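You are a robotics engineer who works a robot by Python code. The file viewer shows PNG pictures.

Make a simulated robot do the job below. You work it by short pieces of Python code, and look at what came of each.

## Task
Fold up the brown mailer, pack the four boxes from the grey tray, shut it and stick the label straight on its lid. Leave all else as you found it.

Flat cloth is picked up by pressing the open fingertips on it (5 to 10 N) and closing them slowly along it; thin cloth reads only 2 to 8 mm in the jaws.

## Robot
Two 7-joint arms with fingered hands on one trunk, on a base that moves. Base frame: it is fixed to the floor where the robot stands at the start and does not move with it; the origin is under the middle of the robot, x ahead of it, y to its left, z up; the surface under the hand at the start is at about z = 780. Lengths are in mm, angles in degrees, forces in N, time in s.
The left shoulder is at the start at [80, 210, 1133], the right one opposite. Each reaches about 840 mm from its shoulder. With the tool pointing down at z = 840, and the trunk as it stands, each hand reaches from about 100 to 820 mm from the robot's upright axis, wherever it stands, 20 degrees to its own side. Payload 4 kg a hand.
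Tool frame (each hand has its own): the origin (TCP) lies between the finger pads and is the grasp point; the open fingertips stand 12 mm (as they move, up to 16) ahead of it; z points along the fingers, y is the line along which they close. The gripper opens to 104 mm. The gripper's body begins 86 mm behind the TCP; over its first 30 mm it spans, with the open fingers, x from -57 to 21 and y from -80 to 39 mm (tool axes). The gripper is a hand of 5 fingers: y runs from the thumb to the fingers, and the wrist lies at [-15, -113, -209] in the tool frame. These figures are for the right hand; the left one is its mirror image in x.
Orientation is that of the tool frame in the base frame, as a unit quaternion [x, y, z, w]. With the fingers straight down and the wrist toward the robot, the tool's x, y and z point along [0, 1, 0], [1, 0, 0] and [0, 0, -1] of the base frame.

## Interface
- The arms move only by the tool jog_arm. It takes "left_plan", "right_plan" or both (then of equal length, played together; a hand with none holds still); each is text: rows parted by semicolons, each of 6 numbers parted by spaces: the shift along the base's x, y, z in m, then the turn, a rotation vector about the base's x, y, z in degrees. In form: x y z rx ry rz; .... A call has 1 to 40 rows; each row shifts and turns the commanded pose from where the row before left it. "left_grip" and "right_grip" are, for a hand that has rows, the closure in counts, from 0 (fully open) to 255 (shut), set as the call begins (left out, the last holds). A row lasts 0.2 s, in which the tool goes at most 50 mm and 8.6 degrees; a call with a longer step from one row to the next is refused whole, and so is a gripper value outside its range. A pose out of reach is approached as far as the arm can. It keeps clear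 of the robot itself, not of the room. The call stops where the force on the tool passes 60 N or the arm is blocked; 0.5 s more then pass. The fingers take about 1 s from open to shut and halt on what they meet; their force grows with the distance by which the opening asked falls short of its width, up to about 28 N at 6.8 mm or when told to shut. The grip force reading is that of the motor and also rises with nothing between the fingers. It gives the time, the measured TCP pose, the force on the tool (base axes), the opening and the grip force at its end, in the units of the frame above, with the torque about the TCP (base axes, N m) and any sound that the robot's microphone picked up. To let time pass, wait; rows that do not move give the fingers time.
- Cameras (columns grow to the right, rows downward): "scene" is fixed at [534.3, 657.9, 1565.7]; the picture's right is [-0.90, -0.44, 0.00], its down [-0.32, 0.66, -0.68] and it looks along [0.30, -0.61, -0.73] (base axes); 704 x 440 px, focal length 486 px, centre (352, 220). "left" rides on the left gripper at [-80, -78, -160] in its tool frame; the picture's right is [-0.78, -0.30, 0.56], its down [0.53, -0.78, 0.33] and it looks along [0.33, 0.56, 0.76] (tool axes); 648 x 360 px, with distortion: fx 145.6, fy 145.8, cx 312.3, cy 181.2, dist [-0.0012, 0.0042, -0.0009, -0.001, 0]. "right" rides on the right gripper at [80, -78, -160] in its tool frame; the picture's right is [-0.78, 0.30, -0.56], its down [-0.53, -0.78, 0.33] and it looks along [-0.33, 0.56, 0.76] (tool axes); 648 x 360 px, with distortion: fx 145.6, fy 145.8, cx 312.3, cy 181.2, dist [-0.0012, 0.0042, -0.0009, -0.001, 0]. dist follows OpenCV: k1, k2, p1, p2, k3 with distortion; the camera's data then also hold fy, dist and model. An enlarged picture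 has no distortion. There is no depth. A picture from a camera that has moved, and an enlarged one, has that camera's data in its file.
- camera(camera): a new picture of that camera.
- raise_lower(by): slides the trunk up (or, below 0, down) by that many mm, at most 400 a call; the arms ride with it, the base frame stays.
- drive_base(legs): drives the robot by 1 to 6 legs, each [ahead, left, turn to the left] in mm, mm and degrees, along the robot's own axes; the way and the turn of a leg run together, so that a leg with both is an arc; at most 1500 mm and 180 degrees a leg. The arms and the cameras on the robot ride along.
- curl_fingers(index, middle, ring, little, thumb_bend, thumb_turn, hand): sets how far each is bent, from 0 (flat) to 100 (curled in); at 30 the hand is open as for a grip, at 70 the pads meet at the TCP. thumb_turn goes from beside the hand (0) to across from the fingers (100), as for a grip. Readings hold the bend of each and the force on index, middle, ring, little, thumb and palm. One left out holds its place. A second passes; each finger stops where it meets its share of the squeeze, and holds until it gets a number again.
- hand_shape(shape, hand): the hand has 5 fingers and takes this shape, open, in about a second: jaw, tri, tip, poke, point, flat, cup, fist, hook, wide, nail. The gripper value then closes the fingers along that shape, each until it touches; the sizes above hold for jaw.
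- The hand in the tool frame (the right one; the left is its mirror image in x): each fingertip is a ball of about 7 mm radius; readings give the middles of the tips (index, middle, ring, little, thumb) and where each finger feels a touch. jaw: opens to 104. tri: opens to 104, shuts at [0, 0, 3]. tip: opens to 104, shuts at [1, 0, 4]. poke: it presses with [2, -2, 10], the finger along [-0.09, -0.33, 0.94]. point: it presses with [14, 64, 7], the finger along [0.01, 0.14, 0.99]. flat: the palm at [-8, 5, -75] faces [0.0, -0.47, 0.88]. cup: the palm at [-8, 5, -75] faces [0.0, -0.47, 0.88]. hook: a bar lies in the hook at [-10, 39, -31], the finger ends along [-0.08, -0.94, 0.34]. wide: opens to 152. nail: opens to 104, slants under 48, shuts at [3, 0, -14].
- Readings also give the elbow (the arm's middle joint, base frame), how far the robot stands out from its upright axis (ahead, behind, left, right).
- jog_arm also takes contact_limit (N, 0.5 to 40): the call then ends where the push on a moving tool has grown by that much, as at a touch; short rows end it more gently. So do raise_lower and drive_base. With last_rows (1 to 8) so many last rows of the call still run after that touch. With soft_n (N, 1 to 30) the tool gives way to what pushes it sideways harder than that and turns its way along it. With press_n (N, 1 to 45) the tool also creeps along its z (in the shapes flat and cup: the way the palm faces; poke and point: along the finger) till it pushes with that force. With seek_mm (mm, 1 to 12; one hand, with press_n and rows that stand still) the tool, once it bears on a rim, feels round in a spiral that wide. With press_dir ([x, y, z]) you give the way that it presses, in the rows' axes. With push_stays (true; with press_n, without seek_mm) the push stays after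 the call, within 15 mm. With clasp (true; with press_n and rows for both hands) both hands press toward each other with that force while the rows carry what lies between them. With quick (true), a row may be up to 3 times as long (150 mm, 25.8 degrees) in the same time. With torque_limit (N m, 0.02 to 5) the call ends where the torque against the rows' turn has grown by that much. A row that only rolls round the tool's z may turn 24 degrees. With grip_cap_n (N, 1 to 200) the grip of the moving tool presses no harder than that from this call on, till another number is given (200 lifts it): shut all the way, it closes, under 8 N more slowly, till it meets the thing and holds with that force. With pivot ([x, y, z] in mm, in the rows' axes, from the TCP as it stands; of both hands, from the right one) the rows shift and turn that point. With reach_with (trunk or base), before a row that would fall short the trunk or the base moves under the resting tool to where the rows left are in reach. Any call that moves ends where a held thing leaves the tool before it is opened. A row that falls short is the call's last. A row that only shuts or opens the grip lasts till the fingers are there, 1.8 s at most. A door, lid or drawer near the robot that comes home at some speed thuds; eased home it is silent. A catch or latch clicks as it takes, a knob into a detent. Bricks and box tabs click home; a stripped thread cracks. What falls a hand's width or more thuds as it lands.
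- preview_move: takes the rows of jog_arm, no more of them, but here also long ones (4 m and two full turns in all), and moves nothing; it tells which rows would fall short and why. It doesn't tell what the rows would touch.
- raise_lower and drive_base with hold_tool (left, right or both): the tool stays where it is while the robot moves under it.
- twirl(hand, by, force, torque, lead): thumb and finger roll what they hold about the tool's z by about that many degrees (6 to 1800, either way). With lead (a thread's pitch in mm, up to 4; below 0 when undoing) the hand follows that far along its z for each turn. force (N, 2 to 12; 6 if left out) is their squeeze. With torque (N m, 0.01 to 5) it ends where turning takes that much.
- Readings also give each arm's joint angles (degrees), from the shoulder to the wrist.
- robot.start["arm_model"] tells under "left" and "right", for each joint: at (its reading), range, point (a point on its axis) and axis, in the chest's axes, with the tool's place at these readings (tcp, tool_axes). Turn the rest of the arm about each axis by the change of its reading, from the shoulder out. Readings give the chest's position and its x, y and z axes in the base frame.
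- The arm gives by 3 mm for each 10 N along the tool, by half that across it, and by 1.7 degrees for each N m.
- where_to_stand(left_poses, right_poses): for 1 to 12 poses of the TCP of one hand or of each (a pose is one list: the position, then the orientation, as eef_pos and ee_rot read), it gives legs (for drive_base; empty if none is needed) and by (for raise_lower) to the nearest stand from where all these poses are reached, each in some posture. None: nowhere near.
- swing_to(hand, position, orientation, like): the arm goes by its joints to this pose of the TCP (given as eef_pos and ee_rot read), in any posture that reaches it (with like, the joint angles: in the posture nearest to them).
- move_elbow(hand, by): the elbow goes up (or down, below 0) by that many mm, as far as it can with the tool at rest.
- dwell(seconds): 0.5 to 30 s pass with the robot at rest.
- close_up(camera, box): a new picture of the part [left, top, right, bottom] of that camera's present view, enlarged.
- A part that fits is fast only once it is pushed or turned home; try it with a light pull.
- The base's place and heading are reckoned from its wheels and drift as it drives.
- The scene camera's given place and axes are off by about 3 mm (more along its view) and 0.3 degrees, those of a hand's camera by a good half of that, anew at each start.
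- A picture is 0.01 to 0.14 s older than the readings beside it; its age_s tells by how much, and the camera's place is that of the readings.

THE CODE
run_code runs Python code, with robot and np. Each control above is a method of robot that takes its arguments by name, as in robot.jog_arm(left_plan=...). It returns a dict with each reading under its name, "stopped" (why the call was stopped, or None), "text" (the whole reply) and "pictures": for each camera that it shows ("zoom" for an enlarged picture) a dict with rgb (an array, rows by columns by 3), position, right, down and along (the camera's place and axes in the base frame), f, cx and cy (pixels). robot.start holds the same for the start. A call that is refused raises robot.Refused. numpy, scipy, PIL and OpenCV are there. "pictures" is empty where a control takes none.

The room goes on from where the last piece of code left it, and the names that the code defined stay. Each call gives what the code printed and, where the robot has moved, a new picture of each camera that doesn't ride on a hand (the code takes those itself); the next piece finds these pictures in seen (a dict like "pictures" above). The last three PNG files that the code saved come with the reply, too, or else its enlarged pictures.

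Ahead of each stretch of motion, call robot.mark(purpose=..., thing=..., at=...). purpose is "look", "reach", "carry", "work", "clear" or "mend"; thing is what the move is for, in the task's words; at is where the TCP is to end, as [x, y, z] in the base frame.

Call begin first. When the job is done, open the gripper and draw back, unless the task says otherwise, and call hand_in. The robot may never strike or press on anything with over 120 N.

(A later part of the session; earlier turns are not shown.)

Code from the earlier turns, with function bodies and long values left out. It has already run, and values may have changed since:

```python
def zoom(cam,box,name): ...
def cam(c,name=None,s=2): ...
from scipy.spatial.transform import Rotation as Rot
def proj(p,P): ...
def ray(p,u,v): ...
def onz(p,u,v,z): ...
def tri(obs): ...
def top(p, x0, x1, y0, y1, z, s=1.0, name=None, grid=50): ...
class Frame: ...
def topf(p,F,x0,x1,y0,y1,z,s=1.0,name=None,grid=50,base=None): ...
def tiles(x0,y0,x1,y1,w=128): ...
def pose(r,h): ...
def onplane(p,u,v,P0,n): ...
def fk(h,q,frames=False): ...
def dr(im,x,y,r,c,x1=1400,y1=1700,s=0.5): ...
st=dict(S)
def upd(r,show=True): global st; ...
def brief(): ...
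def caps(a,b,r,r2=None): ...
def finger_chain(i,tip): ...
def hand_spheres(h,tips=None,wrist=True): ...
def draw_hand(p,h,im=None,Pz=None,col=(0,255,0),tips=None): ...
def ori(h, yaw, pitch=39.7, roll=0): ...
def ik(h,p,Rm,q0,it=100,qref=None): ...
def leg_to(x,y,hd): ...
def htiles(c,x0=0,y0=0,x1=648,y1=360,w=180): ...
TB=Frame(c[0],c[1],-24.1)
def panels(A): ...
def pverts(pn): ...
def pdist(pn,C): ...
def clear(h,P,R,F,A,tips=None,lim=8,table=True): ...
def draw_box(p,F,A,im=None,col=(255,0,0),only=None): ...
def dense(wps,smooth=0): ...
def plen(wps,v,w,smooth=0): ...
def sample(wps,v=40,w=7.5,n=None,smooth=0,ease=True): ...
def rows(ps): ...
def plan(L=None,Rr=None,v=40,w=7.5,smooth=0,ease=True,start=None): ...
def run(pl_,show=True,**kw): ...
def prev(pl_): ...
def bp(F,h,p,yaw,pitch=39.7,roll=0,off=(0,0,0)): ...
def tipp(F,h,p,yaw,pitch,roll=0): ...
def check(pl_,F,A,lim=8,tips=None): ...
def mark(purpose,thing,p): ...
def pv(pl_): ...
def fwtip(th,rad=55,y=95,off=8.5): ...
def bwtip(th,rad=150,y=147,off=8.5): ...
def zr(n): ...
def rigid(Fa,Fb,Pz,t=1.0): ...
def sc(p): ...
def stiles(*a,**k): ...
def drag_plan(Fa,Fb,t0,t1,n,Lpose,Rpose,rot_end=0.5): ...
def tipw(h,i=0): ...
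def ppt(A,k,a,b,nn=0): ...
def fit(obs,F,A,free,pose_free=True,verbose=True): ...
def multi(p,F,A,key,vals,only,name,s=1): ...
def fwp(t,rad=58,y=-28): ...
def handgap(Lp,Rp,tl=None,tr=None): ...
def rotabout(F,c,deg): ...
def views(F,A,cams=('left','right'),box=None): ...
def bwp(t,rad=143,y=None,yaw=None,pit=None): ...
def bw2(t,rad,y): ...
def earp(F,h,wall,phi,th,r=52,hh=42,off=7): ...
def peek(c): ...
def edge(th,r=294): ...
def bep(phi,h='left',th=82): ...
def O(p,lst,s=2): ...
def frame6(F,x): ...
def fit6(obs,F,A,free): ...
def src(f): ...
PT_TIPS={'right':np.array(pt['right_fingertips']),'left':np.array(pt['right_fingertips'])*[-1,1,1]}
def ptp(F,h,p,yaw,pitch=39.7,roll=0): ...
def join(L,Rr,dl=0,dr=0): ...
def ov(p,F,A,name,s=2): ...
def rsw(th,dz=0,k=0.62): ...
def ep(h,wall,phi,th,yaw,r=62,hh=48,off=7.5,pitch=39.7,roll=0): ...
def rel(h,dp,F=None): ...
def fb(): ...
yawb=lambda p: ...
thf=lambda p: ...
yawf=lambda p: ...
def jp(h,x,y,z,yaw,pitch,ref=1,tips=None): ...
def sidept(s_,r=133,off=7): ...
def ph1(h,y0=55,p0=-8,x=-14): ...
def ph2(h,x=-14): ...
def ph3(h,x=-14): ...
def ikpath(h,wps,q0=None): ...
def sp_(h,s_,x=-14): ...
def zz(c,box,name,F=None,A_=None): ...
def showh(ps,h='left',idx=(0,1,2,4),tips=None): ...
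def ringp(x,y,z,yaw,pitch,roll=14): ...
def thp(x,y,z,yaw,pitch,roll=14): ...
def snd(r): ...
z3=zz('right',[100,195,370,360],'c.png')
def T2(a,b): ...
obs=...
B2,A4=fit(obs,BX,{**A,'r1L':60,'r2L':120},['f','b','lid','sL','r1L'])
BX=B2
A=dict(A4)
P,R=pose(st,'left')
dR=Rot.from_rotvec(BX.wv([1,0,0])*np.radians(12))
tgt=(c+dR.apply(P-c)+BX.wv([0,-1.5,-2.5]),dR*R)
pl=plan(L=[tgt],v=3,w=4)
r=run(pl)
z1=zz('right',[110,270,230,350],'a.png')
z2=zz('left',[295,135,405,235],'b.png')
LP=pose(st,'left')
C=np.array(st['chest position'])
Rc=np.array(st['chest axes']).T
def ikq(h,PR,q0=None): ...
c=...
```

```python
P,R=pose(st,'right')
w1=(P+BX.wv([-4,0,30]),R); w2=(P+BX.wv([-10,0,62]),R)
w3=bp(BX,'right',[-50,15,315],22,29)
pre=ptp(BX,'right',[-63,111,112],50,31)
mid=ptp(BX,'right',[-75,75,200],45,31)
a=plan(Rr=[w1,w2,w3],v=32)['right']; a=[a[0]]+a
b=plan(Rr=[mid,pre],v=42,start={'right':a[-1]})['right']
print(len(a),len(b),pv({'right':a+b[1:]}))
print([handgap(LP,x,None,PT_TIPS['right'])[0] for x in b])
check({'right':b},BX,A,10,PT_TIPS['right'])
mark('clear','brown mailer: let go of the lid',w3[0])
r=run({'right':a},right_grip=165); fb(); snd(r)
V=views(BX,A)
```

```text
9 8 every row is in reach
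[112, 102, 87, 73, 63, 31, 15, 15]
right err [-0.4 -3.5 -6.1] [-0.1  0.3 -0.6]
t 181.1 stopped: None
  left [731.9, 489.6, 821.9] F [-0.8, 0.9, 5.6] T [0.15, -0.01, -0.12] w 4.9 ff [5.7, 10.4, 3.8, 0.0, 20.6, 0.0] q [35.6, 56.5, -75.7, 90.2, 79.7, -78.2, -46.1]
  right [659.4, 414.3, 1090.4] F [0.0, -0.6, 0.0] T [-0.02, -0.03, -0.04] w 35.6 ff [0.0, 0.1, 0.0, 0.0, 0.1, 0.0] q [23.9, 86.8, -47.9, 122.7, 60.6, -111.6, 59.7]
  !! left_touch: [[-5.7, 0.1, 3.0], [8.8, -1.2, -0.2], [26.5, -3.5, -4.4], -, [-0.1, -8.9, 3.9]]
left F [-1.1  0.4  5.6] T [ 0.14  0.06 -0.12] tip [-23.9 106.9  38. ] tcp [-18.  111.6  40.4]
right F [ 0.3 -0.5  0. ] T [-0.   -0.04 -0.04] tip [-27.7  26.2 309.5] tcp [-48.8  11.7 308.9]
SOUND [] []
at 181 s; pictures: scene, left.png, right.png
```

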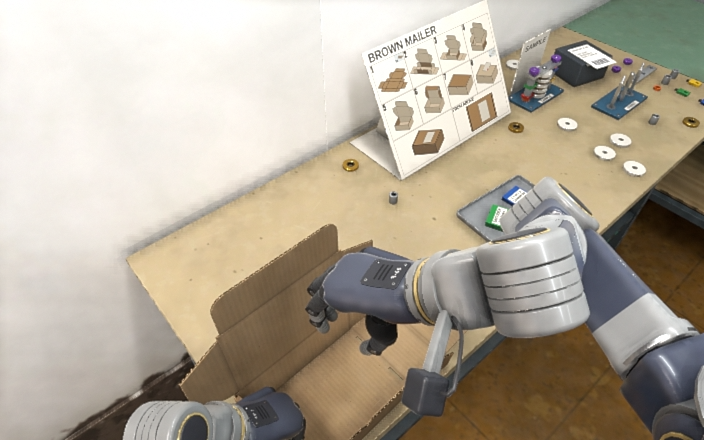

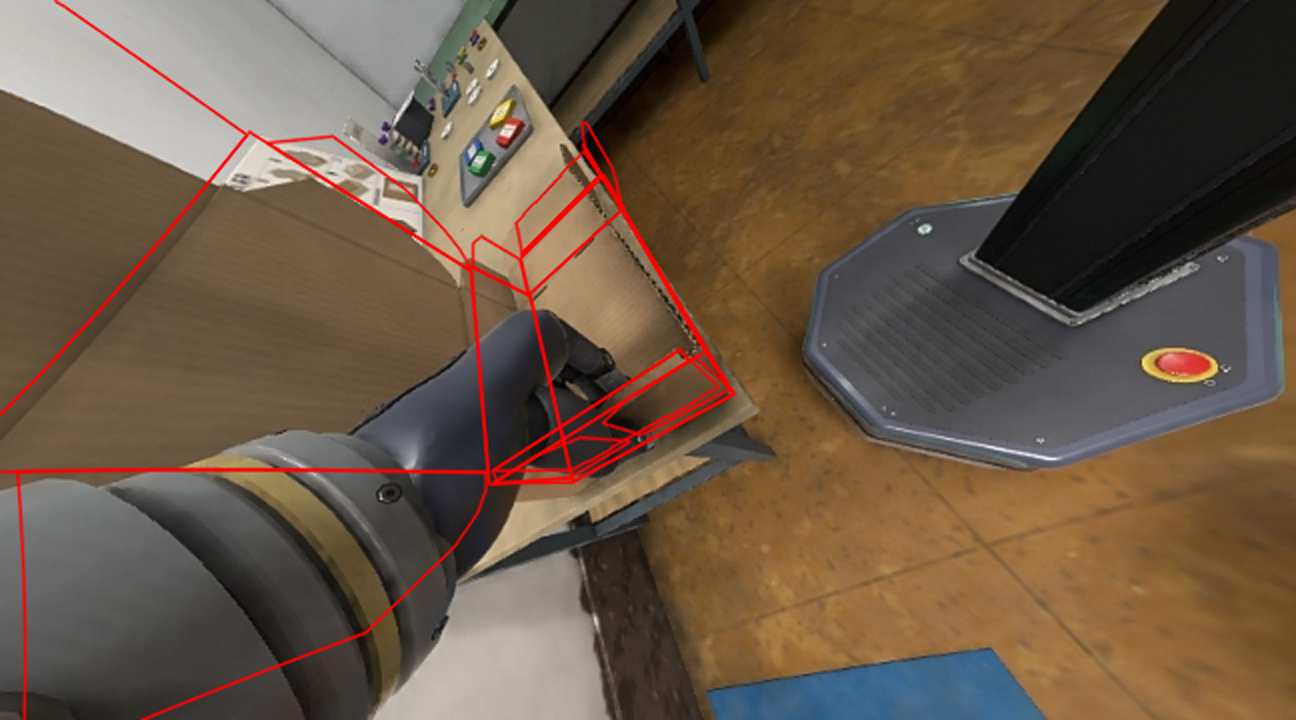

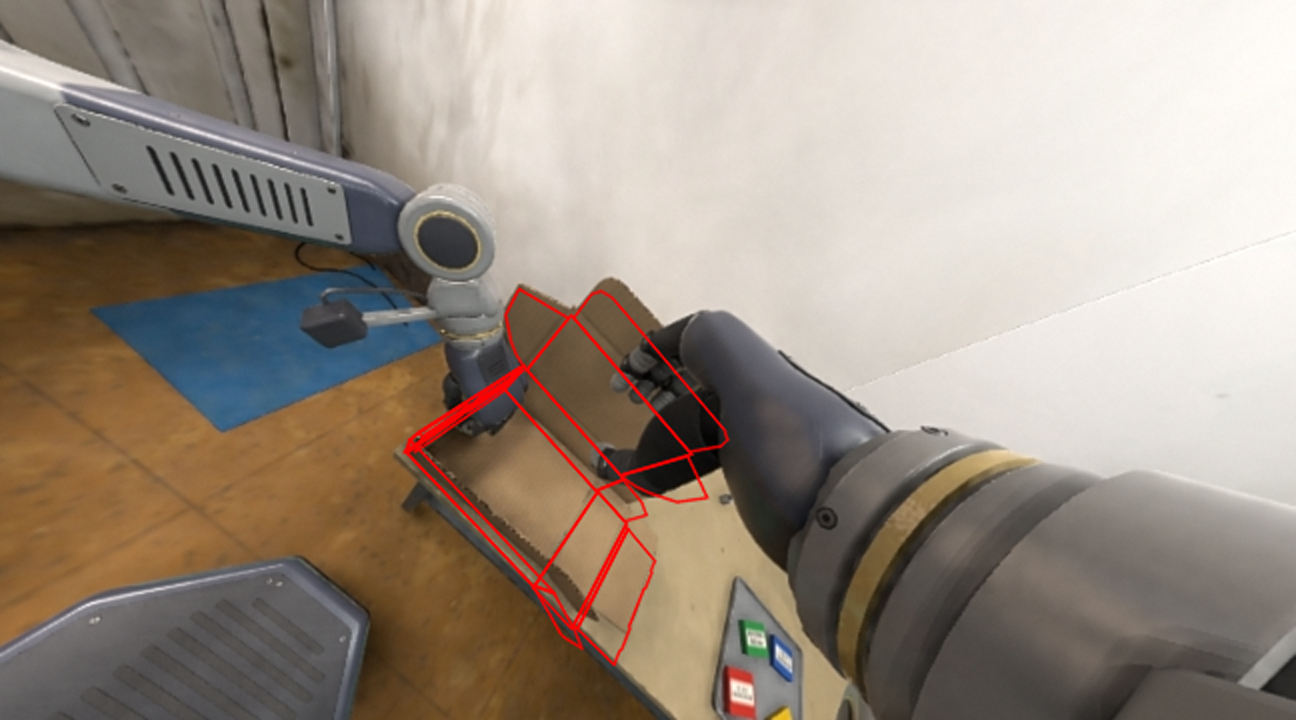

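```python
mark('reach','brown mailer: top of the left inner wall',pre[0])
upd(robot.hand_shape(shape='point',hand='right'),False)
z1=zz('right',[180,180,350,335],'a.png'); z2=zz('left',[215,60,385,215],'b.png')
```

```text
at 183 s; pictures: scene, a.png, b.png
```

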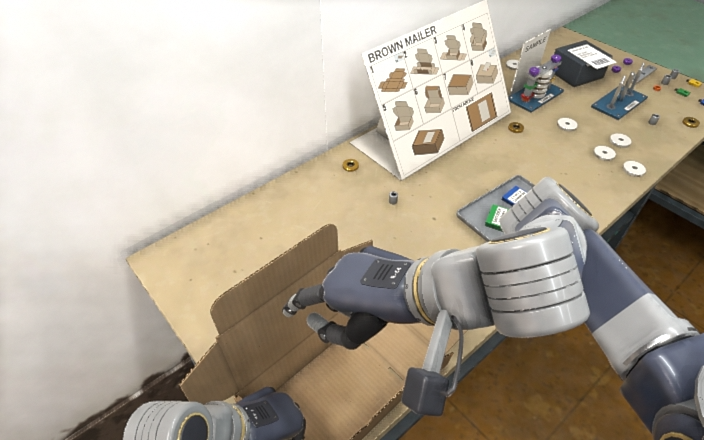

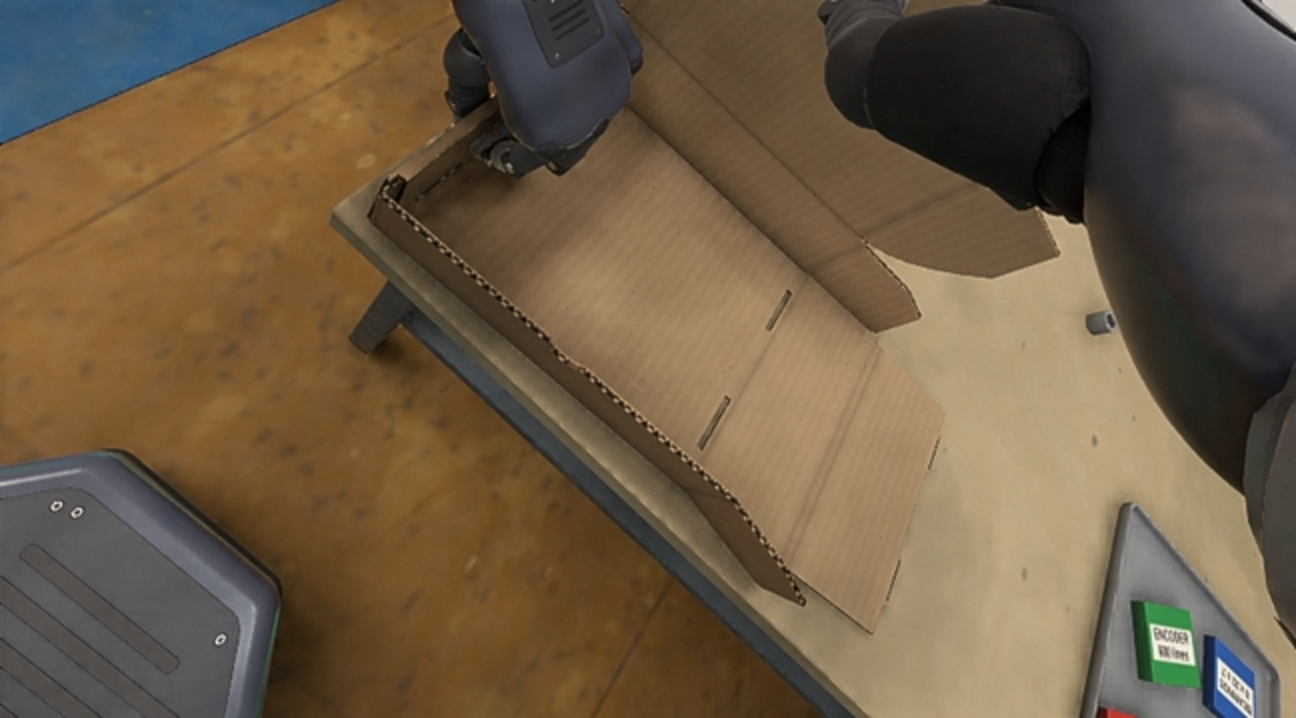

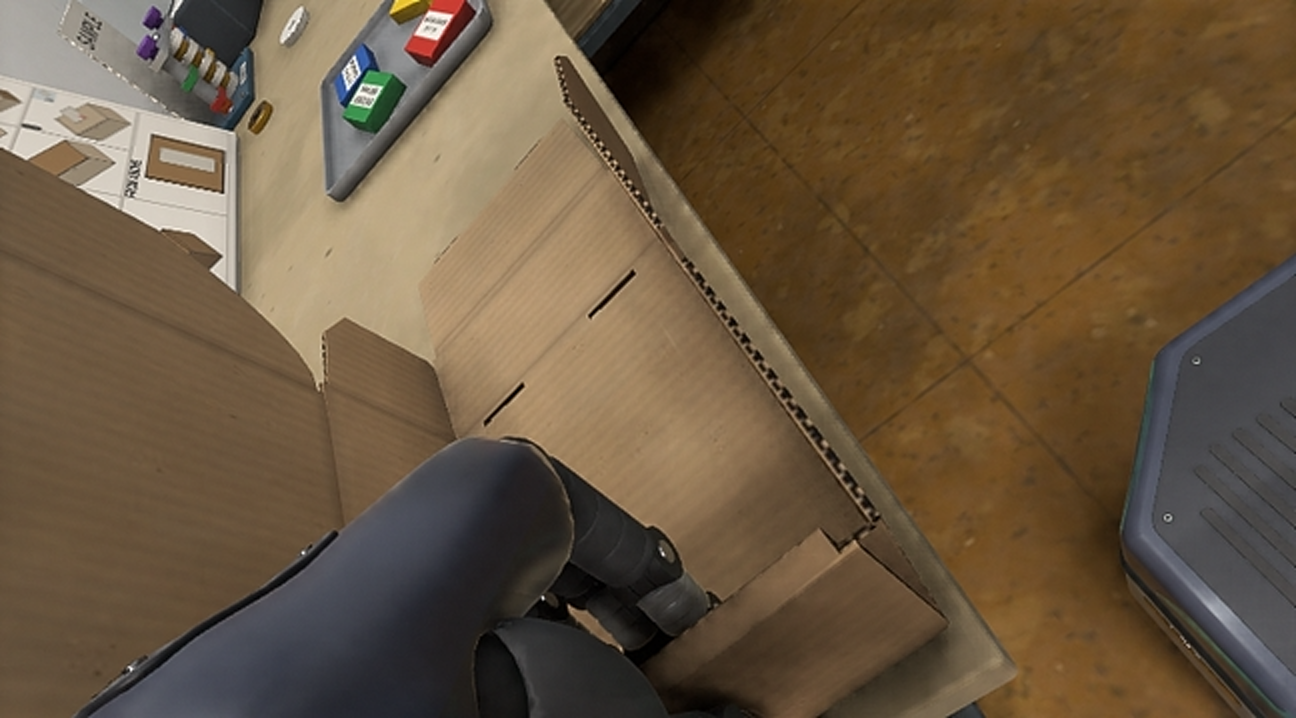

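```python
obs=O(z1,[(779,309,'base',40.5,-112),(714,422,'base',-40.5,-112),(944,411,'inR',72.7,71),(872,633,'inR',72.7,-71),(920,317,'beR',72,58),(802,603,'feR',72,58),(383,196,'f',75.3,115.5),(370,218,'f',0,115.5),(1058,255,'dR',65.5,120),(994,277,'dR',65.5,65)])
obs+=O(z2,[(504,404,'base',40.5,-112),(612,295,'base',-40.5,-112),(421,287,'inR',72.7,71),(558,59,'feR',72,58),(345,318,'beR',72,58),(947,624,'sL',0,-78),(857,541,'sL',75.3,-78),(877,517,'f',75.3,115.5),(820,528,'inL',0,-73.5),(841,551,'rimL',0,-74)])
fr=['f','b','lid','sL','r1L','feR','beR']
G2,A3=fit6(obs,BX,A,fr)
B2,A4=fit(obs,BX,A,fr); A4['r2L']=271-A4['sL']-A4['r1L']
print(TB.l(B2.o),B2.deg-TB.deg)
ov(z1,B2,A4,'a.png');ov(z2,B2,A4,'b.png')
print([B2.l(tipw('left',i)).round() for i in range(5)])
```

```text
pose [11.9  3.2 -0.3  0.2  0.1  5.3] {'f': 84.3, 'b': 87.1, 'lid': 1.4, 'sL': 90.7, 'r1L': 77.7, 'feR': -8.7, 'beR': 0.3} res [-1. -0. -0. -1.  0. -0.  1.  0.  1. -0.  3. -0. -2. -2.  1.  1.  2.  0.
 -1. -0.  2.  1.  1.  1.  0. -0.  3. -0. -0. -1.  1. -1. -0.  0. -1. -0.
 -0.  0. -0.  0.]
shift [11.8  3.7  5.3] {'f': np.float64(84.5), 'b': np.float64(87.3), 'lid': np.float64(1.6), 'sL': np.float64(91.4), 'r1L': np.float64(74.1), 'feR': np.float64(-8.8), 'beR': np.float64(0.5)} res mm [-0.4 -0.7 -0.2 -1.1  1.2 -0.6  1.1  0.3  1.4 -0.3  3.2 -0.6 -2.7 -2.9
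  0.7  1.2  1.9  0.4 -0.9 -0.3  1.1  0.5  0.8  0.4 -0.8 -1.2  2.5 -1.
 -0.8 -1.6  1.4 -0.1 -0.2 -0.1 -0.4  0.2  0.  -0.  -0.   0.3]
[  88.70243332 -129.41423947    1.5       ] 2.6401872123889127
[array([-26., 106.,  38.]), array([-10., 106.,  41.]), array([  7., 104.,  45.]), array([ 20., 100.,  54.]), array([-19., 125.,  37.])]
at 183 s; pictures: a.png, b.png
```

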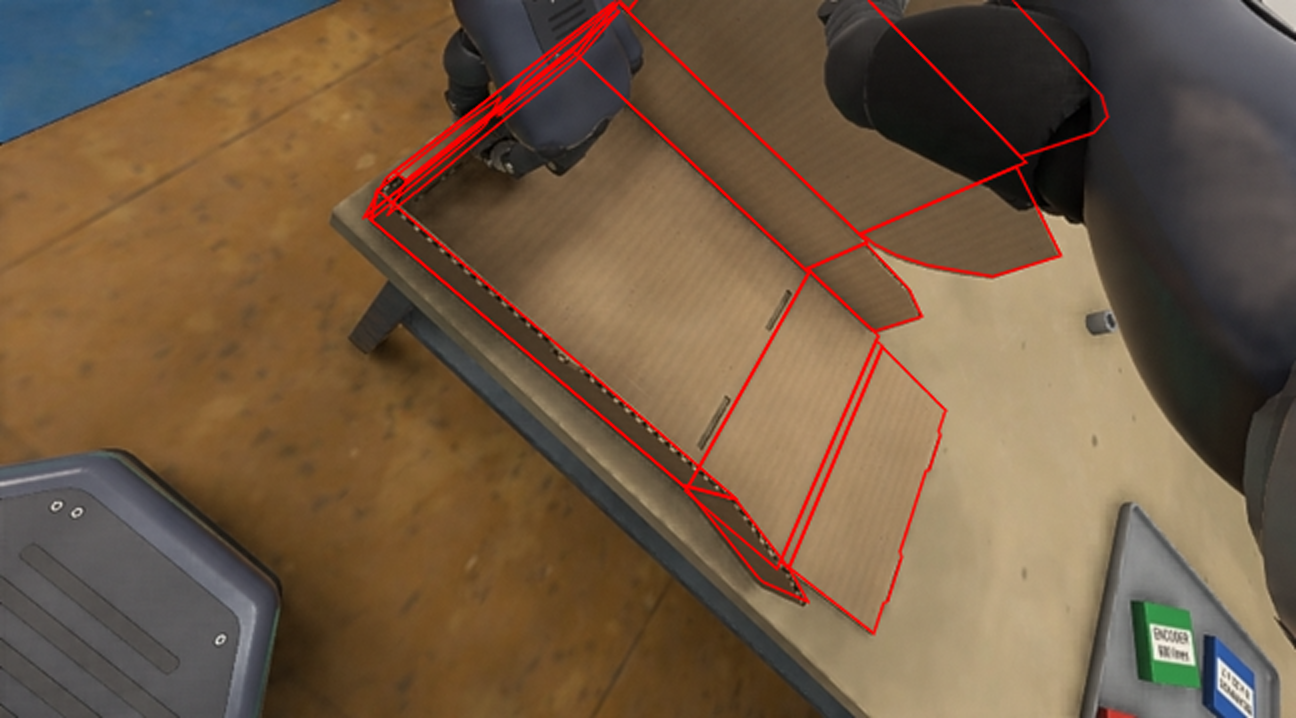

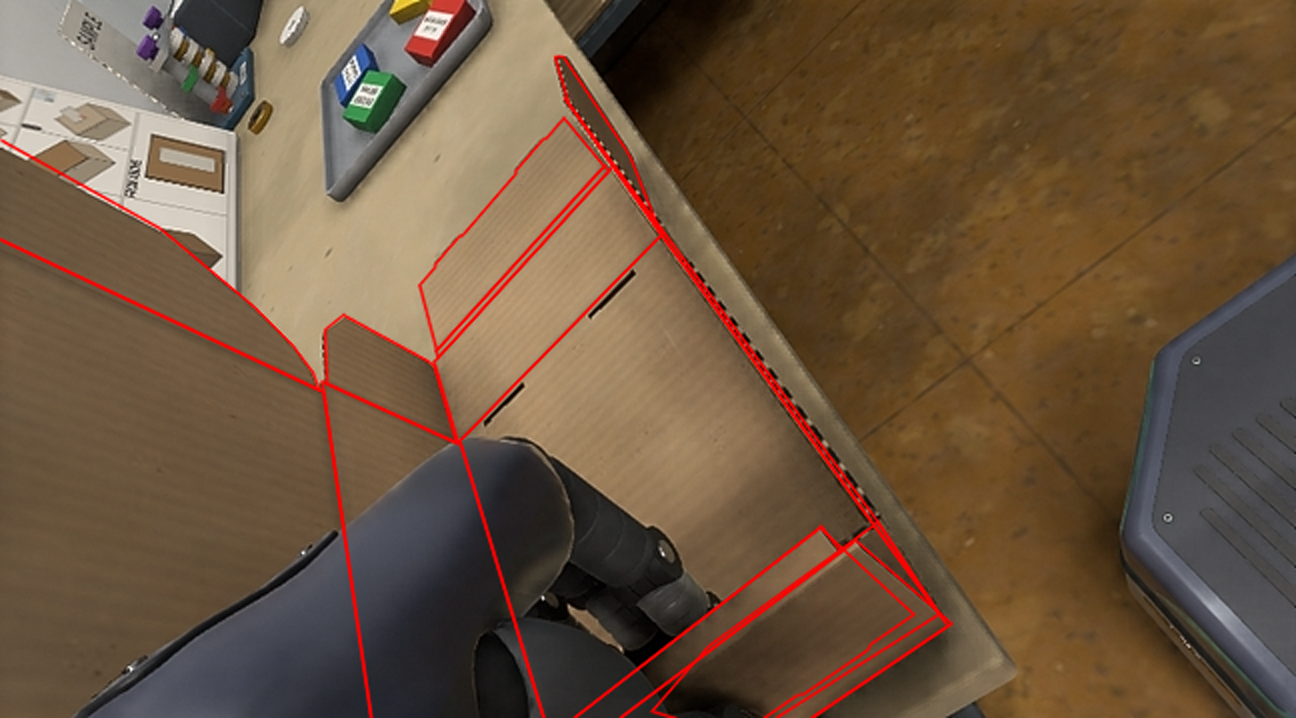

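```python
BX=B2; A=dict(A4); LP=pose(st,'left')
pre=ptp(BX,'right',[-63,111.5,100],46,30)
mid=ptp(BX,'right',[-80,85,170],42,30)
b=plan(Rr=[mid,pre],v=40)['right']
print(len(b),pv({'right':b}),[handgap(LP,x,None,PT_TIPS['right'])[0] for x in b])
check({'right':b},BX,A,10,PT_TIPS['right'])
mark('reach','brown mailer: top of the left inner wall',pre[0])
r=run({'right':b}); fb()
z1=zz('right',[260,130,370,210],'a.png',BX,A); z2=zz('left',[310,135,400,205],'b.png',BX,A)
```

```text
8 every row is in reach [116, 105, 86, 68, 51, 29, 16, 16]
right err [ 0.4 -0.1 -1.3] [-0.2 -0.1 -0.1]
t 184.6 stopped: None
  left [732.0, 489.5, 821.8] F [0.1, 0.5, 5.2] T [0.13, 0.02, -0.1] w 4.9 ff [6.0, 10.4, 3.6, 0.1, 20.4, 0.0] q [35.7, 56.3, -75.8, 90.1, 79.5, -78.0, -46.4]
  right [642.1, 468.4, 869.5] F [-0.4, 0.1, -0.1] T [0.0, 0.0, -0.03] w 95.7 ff [0.1, 0.0, 0.0, 0.1, 0.0, 0.0] q [49.0, 53.9, -96.5, 127.5, 35.1, -65.1, 28.9]
  !! left_touch: [[-4.8, -0.8, 2.9], [8.9, -0.9, 0.2], [26.7, -3.4, -5.1], -, [0.2, -9.7, 3.9]]
left F [-0.1  0.5  5.2] T [ 0.11  0.07 -0.1 ] tip [-25.9 106.1  37.9] tcp [-19.6 110.1  40.3]
right F [-0.4 -0.1 -0.1] T [ 0.    0.   -0.03] tip [-63.7 111.1  98.5] tcp [-95.5  57.6  88. ]
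at 185 s; pictures: scene, a.png, b.png
```

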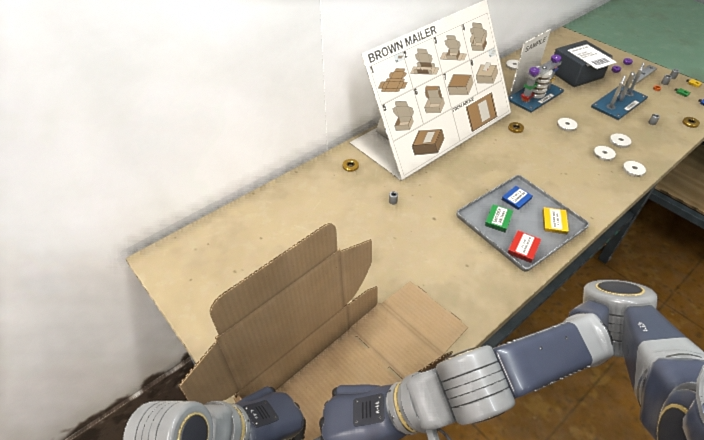

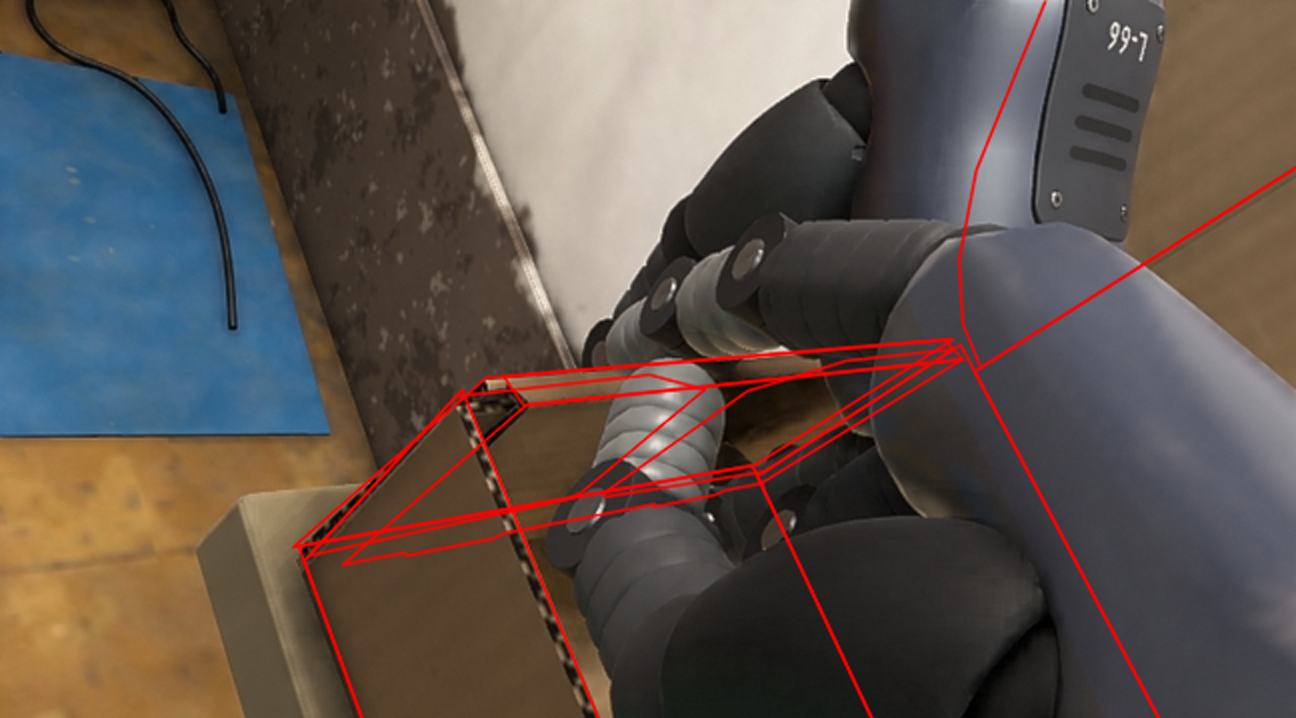

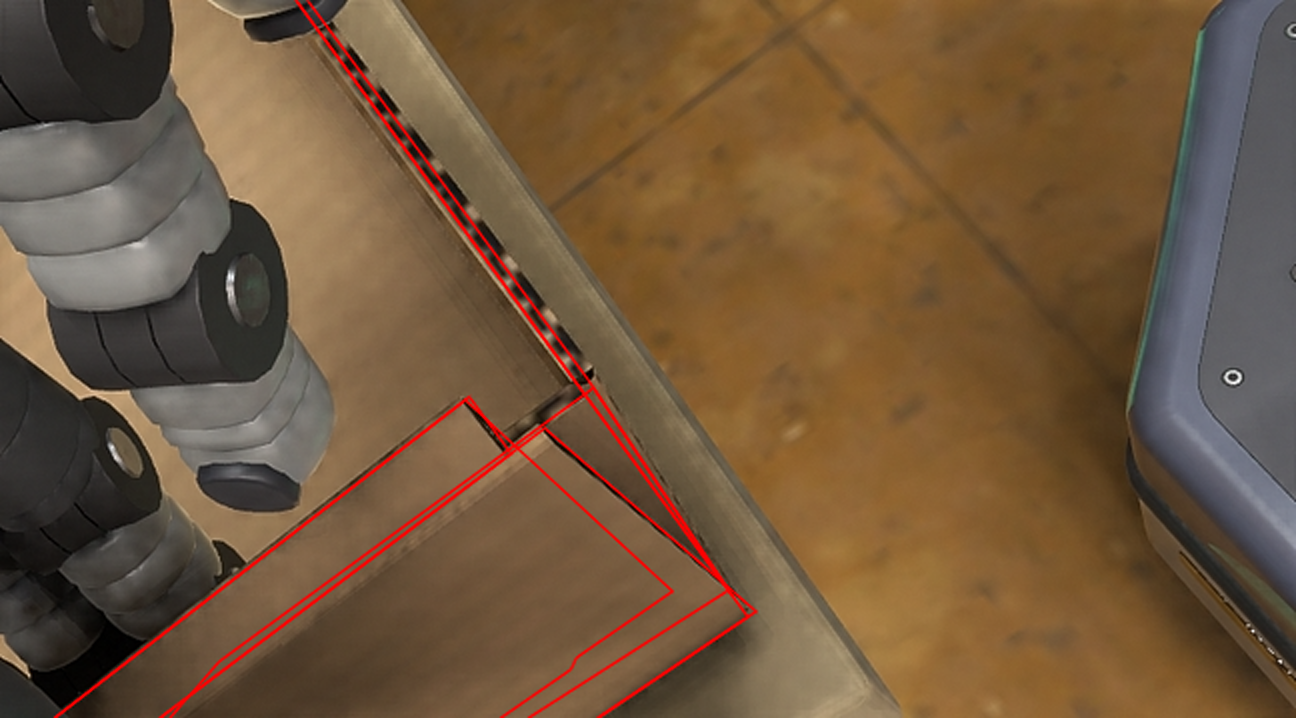

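```python
print(proj(z2,tipw('right'))*2)
W=[ptp(BX,'right',[-62,112.3,88],46,30),ptp(BX,'right',[-62,112.3,73],46,30)]
a=plan(Rr=[W[0]],v=7,ease=False)['right']; b=plan(Rr=[W[1]],v=3,ease=False,start={'right':a[-1]})['right']
mark('work','brown mailer: press the top of the left inner wall down',W[1][0])
r=run({'right':a+b[1:]}); fb(); snd(r)
z1=zz('right',[260,130,370,210],'a.png'); z2=zz('left',[310,135,400,205],'b.png')
```

```text
[287.0492968  399.03573033]
right err [0.9 0.3 6.2] [ 1.3 -1.2  0.1]
t 186.3 stopped: None
  left [732.4, 491.7, 821.6] F [1.1, 4.2, 4.7] T [0.08, 0.01, -0.1] w 4.5 ff [5.3, 9.6, 2.7, 0.0, 21.4, 0.1] q [35.8, 56.3, -75.9, 89.9, 79.5, -78.1, -46.6]
  right [643.8, 469.2, 850.0] F [-4.0, -2.6, 9.5] T [0.45, -0.58, 0.03] w 0.0 ff [11.9, 0.0, 0.0, 0.1, 0.0, 0.0] q [53.4, 51.0, -102.2, 125.9, 31.5, -59.5, 27.2]
  !! left_touch: [[-5.2, -1.4, 3.4], [8.3, -2.1, 1.8], [26.7, -4.2, -4.5], -, [0.4, -9.7, 5.0]]
  !! right_touch: [[15.2, 68.3, 1.9], -, -, -, -]
left F [-0.5  4.3  4.7] T [ 0.07  0.04 -0.1 ] tip [-26.  108.7  37.5] tcp [-20.  112.3  40.1]
right F [-2.8 -3.9  9.5] T [ 0.63 -0.38  0.03] tip [-59.6 115.1  82.4] tcp [-94.2  59.   68.5]
SOUND [] []
at 186 s; pictures: scene, a.png, b.png
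```

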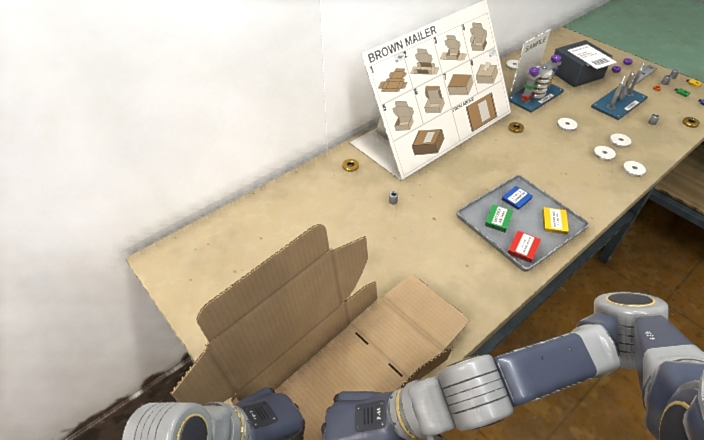

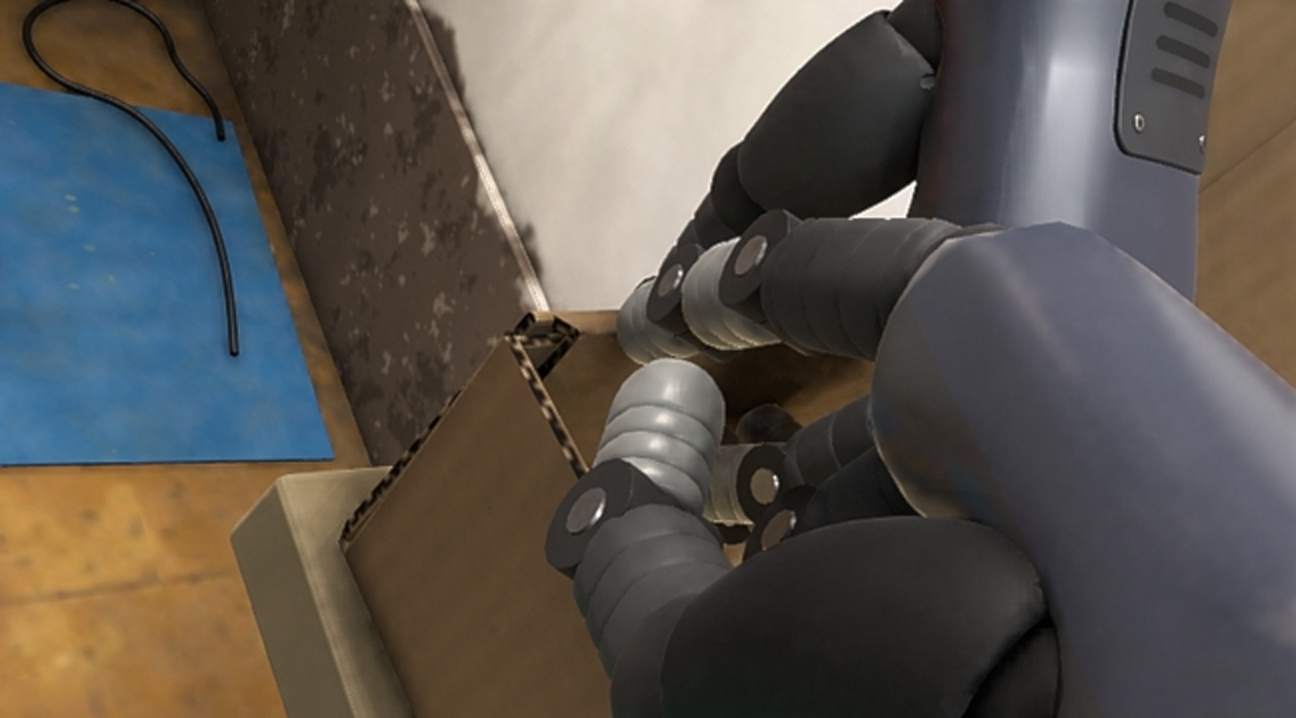

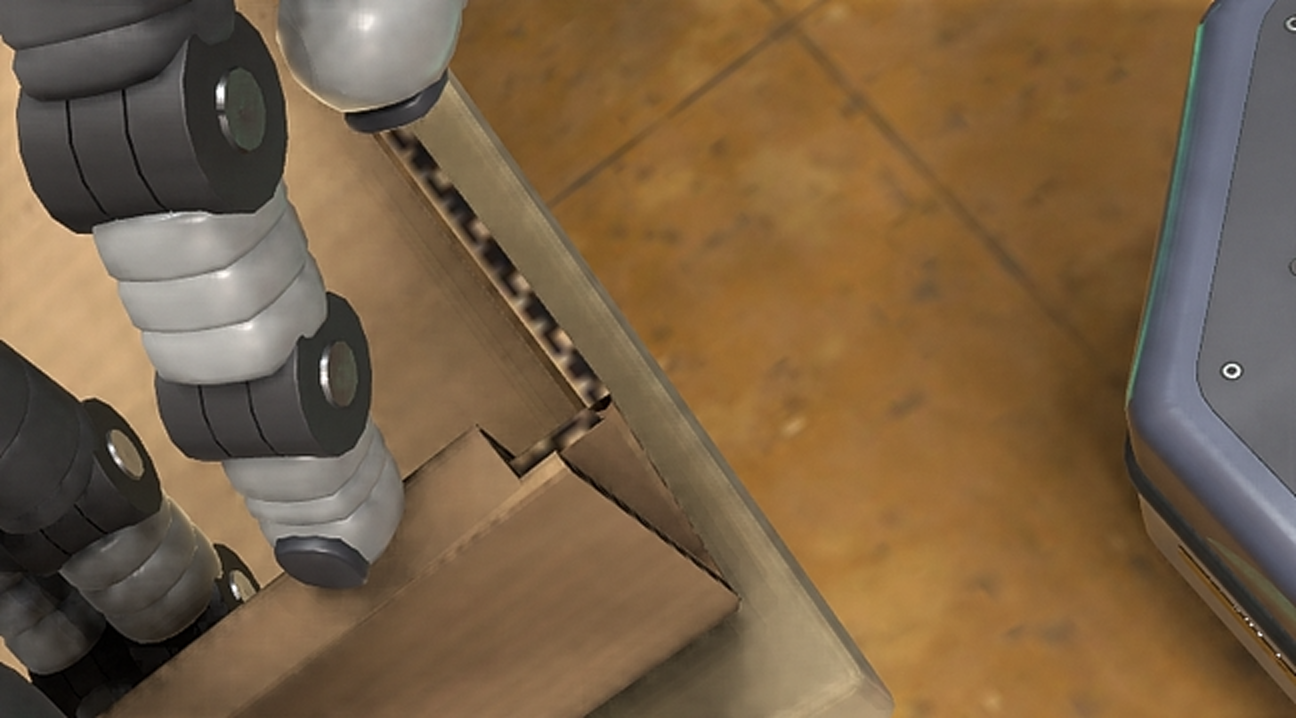

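```python
b=plan(Rr=[rel('right',[-1.5,-4,-3]),rel('right',[-3,-6,-8])],v=2.5,ease=False)['right']
r=run({'right':b}); fb(); snd(r)
z1=zz('right',[260,130,370,210],'a.png'); z2=zz('left',[310,135,400,205],'b.png')
```

```text
right err [0.4 0.4 3.6] [ 0.4 -1.2  0.2]
t 187.8 stopped: None
  left [732.6, 491.4, 822.4] F [1.7, 0.8, 5.3] T [0.16, -0.01, -0.09] w 4.5 ff [5.6, 9.5, 3.8, 0.0, 20.3, 0.0] q [35.7, 56.3, -75.8, 89.8, 79.5, -78.0, -46.6]
  right [639.2, 465.1, 845.6] F [-0.3, -0.9, 14.7] T [0.7, -0.99, 0.01] w 0.0 ff [17.7, 0.0, 0.0, 0.0, 0.0, 0.0] q [57.7, 50.5, -105.8, 126.5, 30.0, -56.1, 26.0]
  !! left_touch: [[-4.3, -0.4, 3.4], [8.5, -1.9, 0.3], [25.8, -4.8, -5.4], -, [-0.1, -10.0, 4.0]]
  !! right_touch: [[14.6, 73.5, 1.0], -, -, -, -]
left F [1.3 1.4 5.3] T [ 0.15  0.05 -0.09] tip [-25.8 108.5  38.3] tcp [-19.7 112.1  40.9]
right F [ 0.1 -0.9 14.7] T [ 1.01 -0.67  0.01] tip [-60.4 112.   82.9] tcp [-97.   53.5  64.1]
SOUND [] []
at 188 s; pictures: scene, a.png, b.png
```

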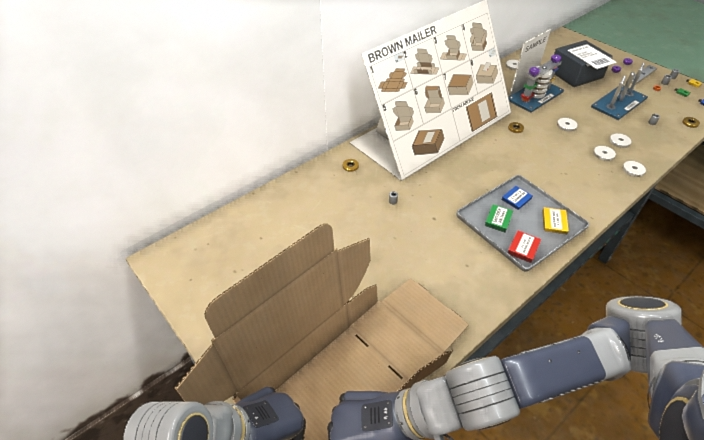

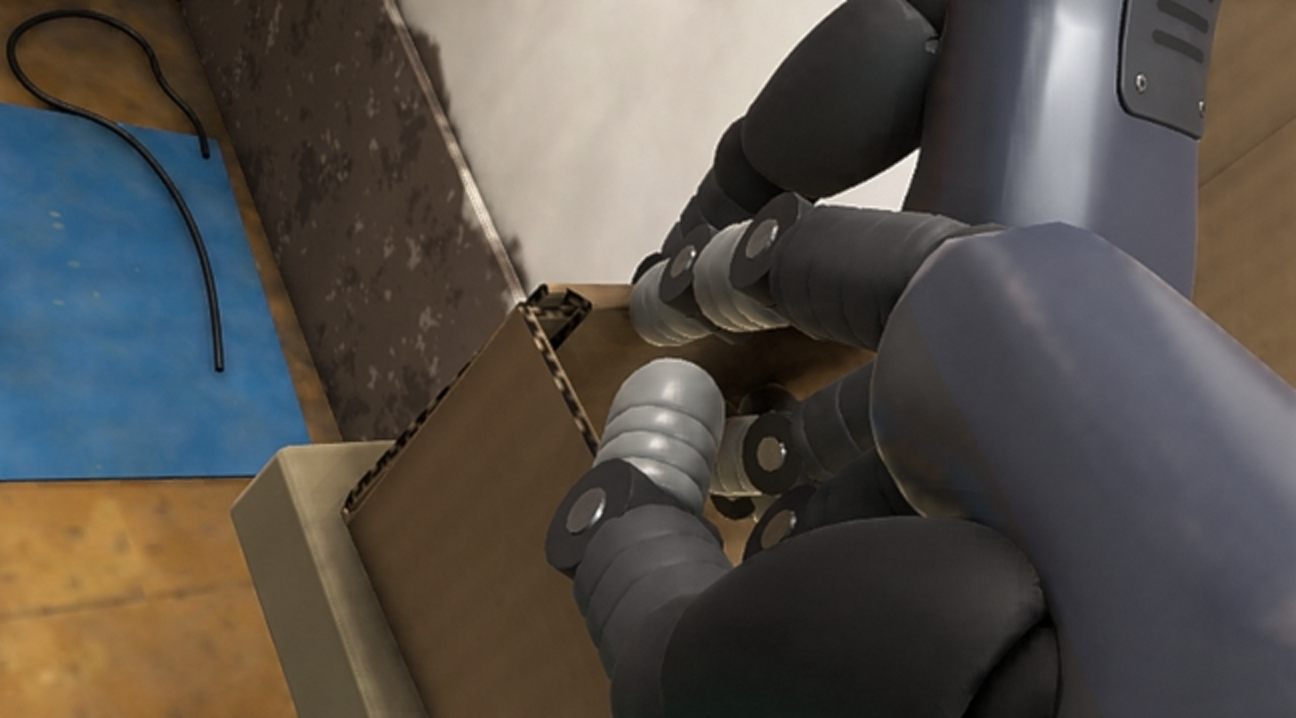

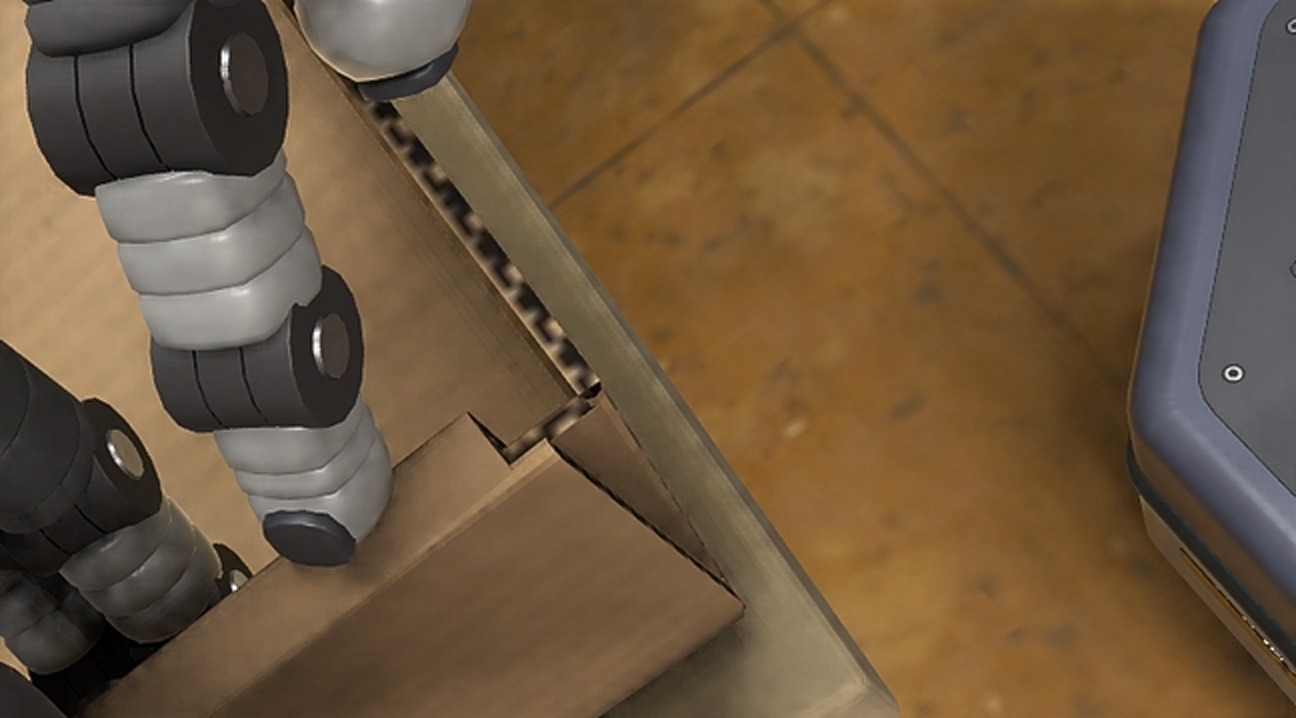

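```python
z1=zz('right',[290,150,330,175],'a.png'); z2=zz('left',[340,160,385,195],'b.png')
print(r['text'][-1500:])
print(robot.camera(camera='scene')['text'])
```

```text
]
left_ee_rot: [0.973, -0.227, 0.007, -0.029]
left_contact_force: [1.7, 0.8, 5.3]
left_torque: [0.16, -0.01, -0.09]
left_grip_width: 4.5
left_grip_force: 19.6
left_shape: fingers
left_bend: [71.0, 73.0, 73.0, 72.0, 70.0, 100.0]
left_finger forces: [5.6, 9.5, 3.8, 0.0, 20.3, 0.0]
left_fingertips: [[-5.7, 4.3, 2.3], [9.6, 2.6, -1.8], [26.9, 1.1, -5.7], [40.4, 5.8, -13.7], [0.1, -14.8, 4.9]]
left_touch: [[-4.3, -0.4, 3.4], [8.5, -1.9, 0.3], [25.8, -4.8, -5.4], -, [-0.1, -10.0, 4.0]]
left_joint angles: [35.7, 56.3, -75.8, 89.8, 79.5, -78.0, -46.6]
left_elbow: [701.6, 854.6, 965.5]
right_eef_pos: [639.2, 465.1, 845.6]
right_ee_rot: [0.536, 0.837, 0.095, 0.055]
right_contact_force: [-0.3, -0.9, 14.7]
right_torque: [0.7, -0.99, 0.01]
right_grip_width: 0.0
right_grip_force: 0.1
right_shape: point
right_bend: [23.0, 100.0, 100.0, 100.0, 99.0, 87.0]
right_finger forces: [17.7, 0.0, 0.0, 0.0, 0.0, 0.0]
right_fingertips: [[14.2, 70.1, -3.5], [-8.6, -7.3, -56.9], [-25.5, -9.7, -63.3], [-36.5, -9.3, -66.6], [17.9, 31.1, -27.6]]
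right_touch: [[14.6, 73.5, 1.0], -, -, -, -]
right_joint angles: [57.7, 50.5, -105.8, 126.5, 30.0, -56.1, 26.0]
right_elbow: [314.0, 166.3, 949.1]
right joints allow a turn about the tool's z of: [70.0, -220.0]
trunk travel left (down, up): [-511.0, 329.0]
robot x, y, heading: [306.8, 623.3, -23.7]
stands out: [510.0, 270.0, 446.0, 491.0]
chest position: [309.3, 623.0, 1134.5]
chest axes: [[0.9159, -0.4013, -0.0007], [0.4013, 0.9159, 0.0004], [0.0005, -0.0006, 1.0]]
taken
at 188 s; pictures: a.png, b.png
```

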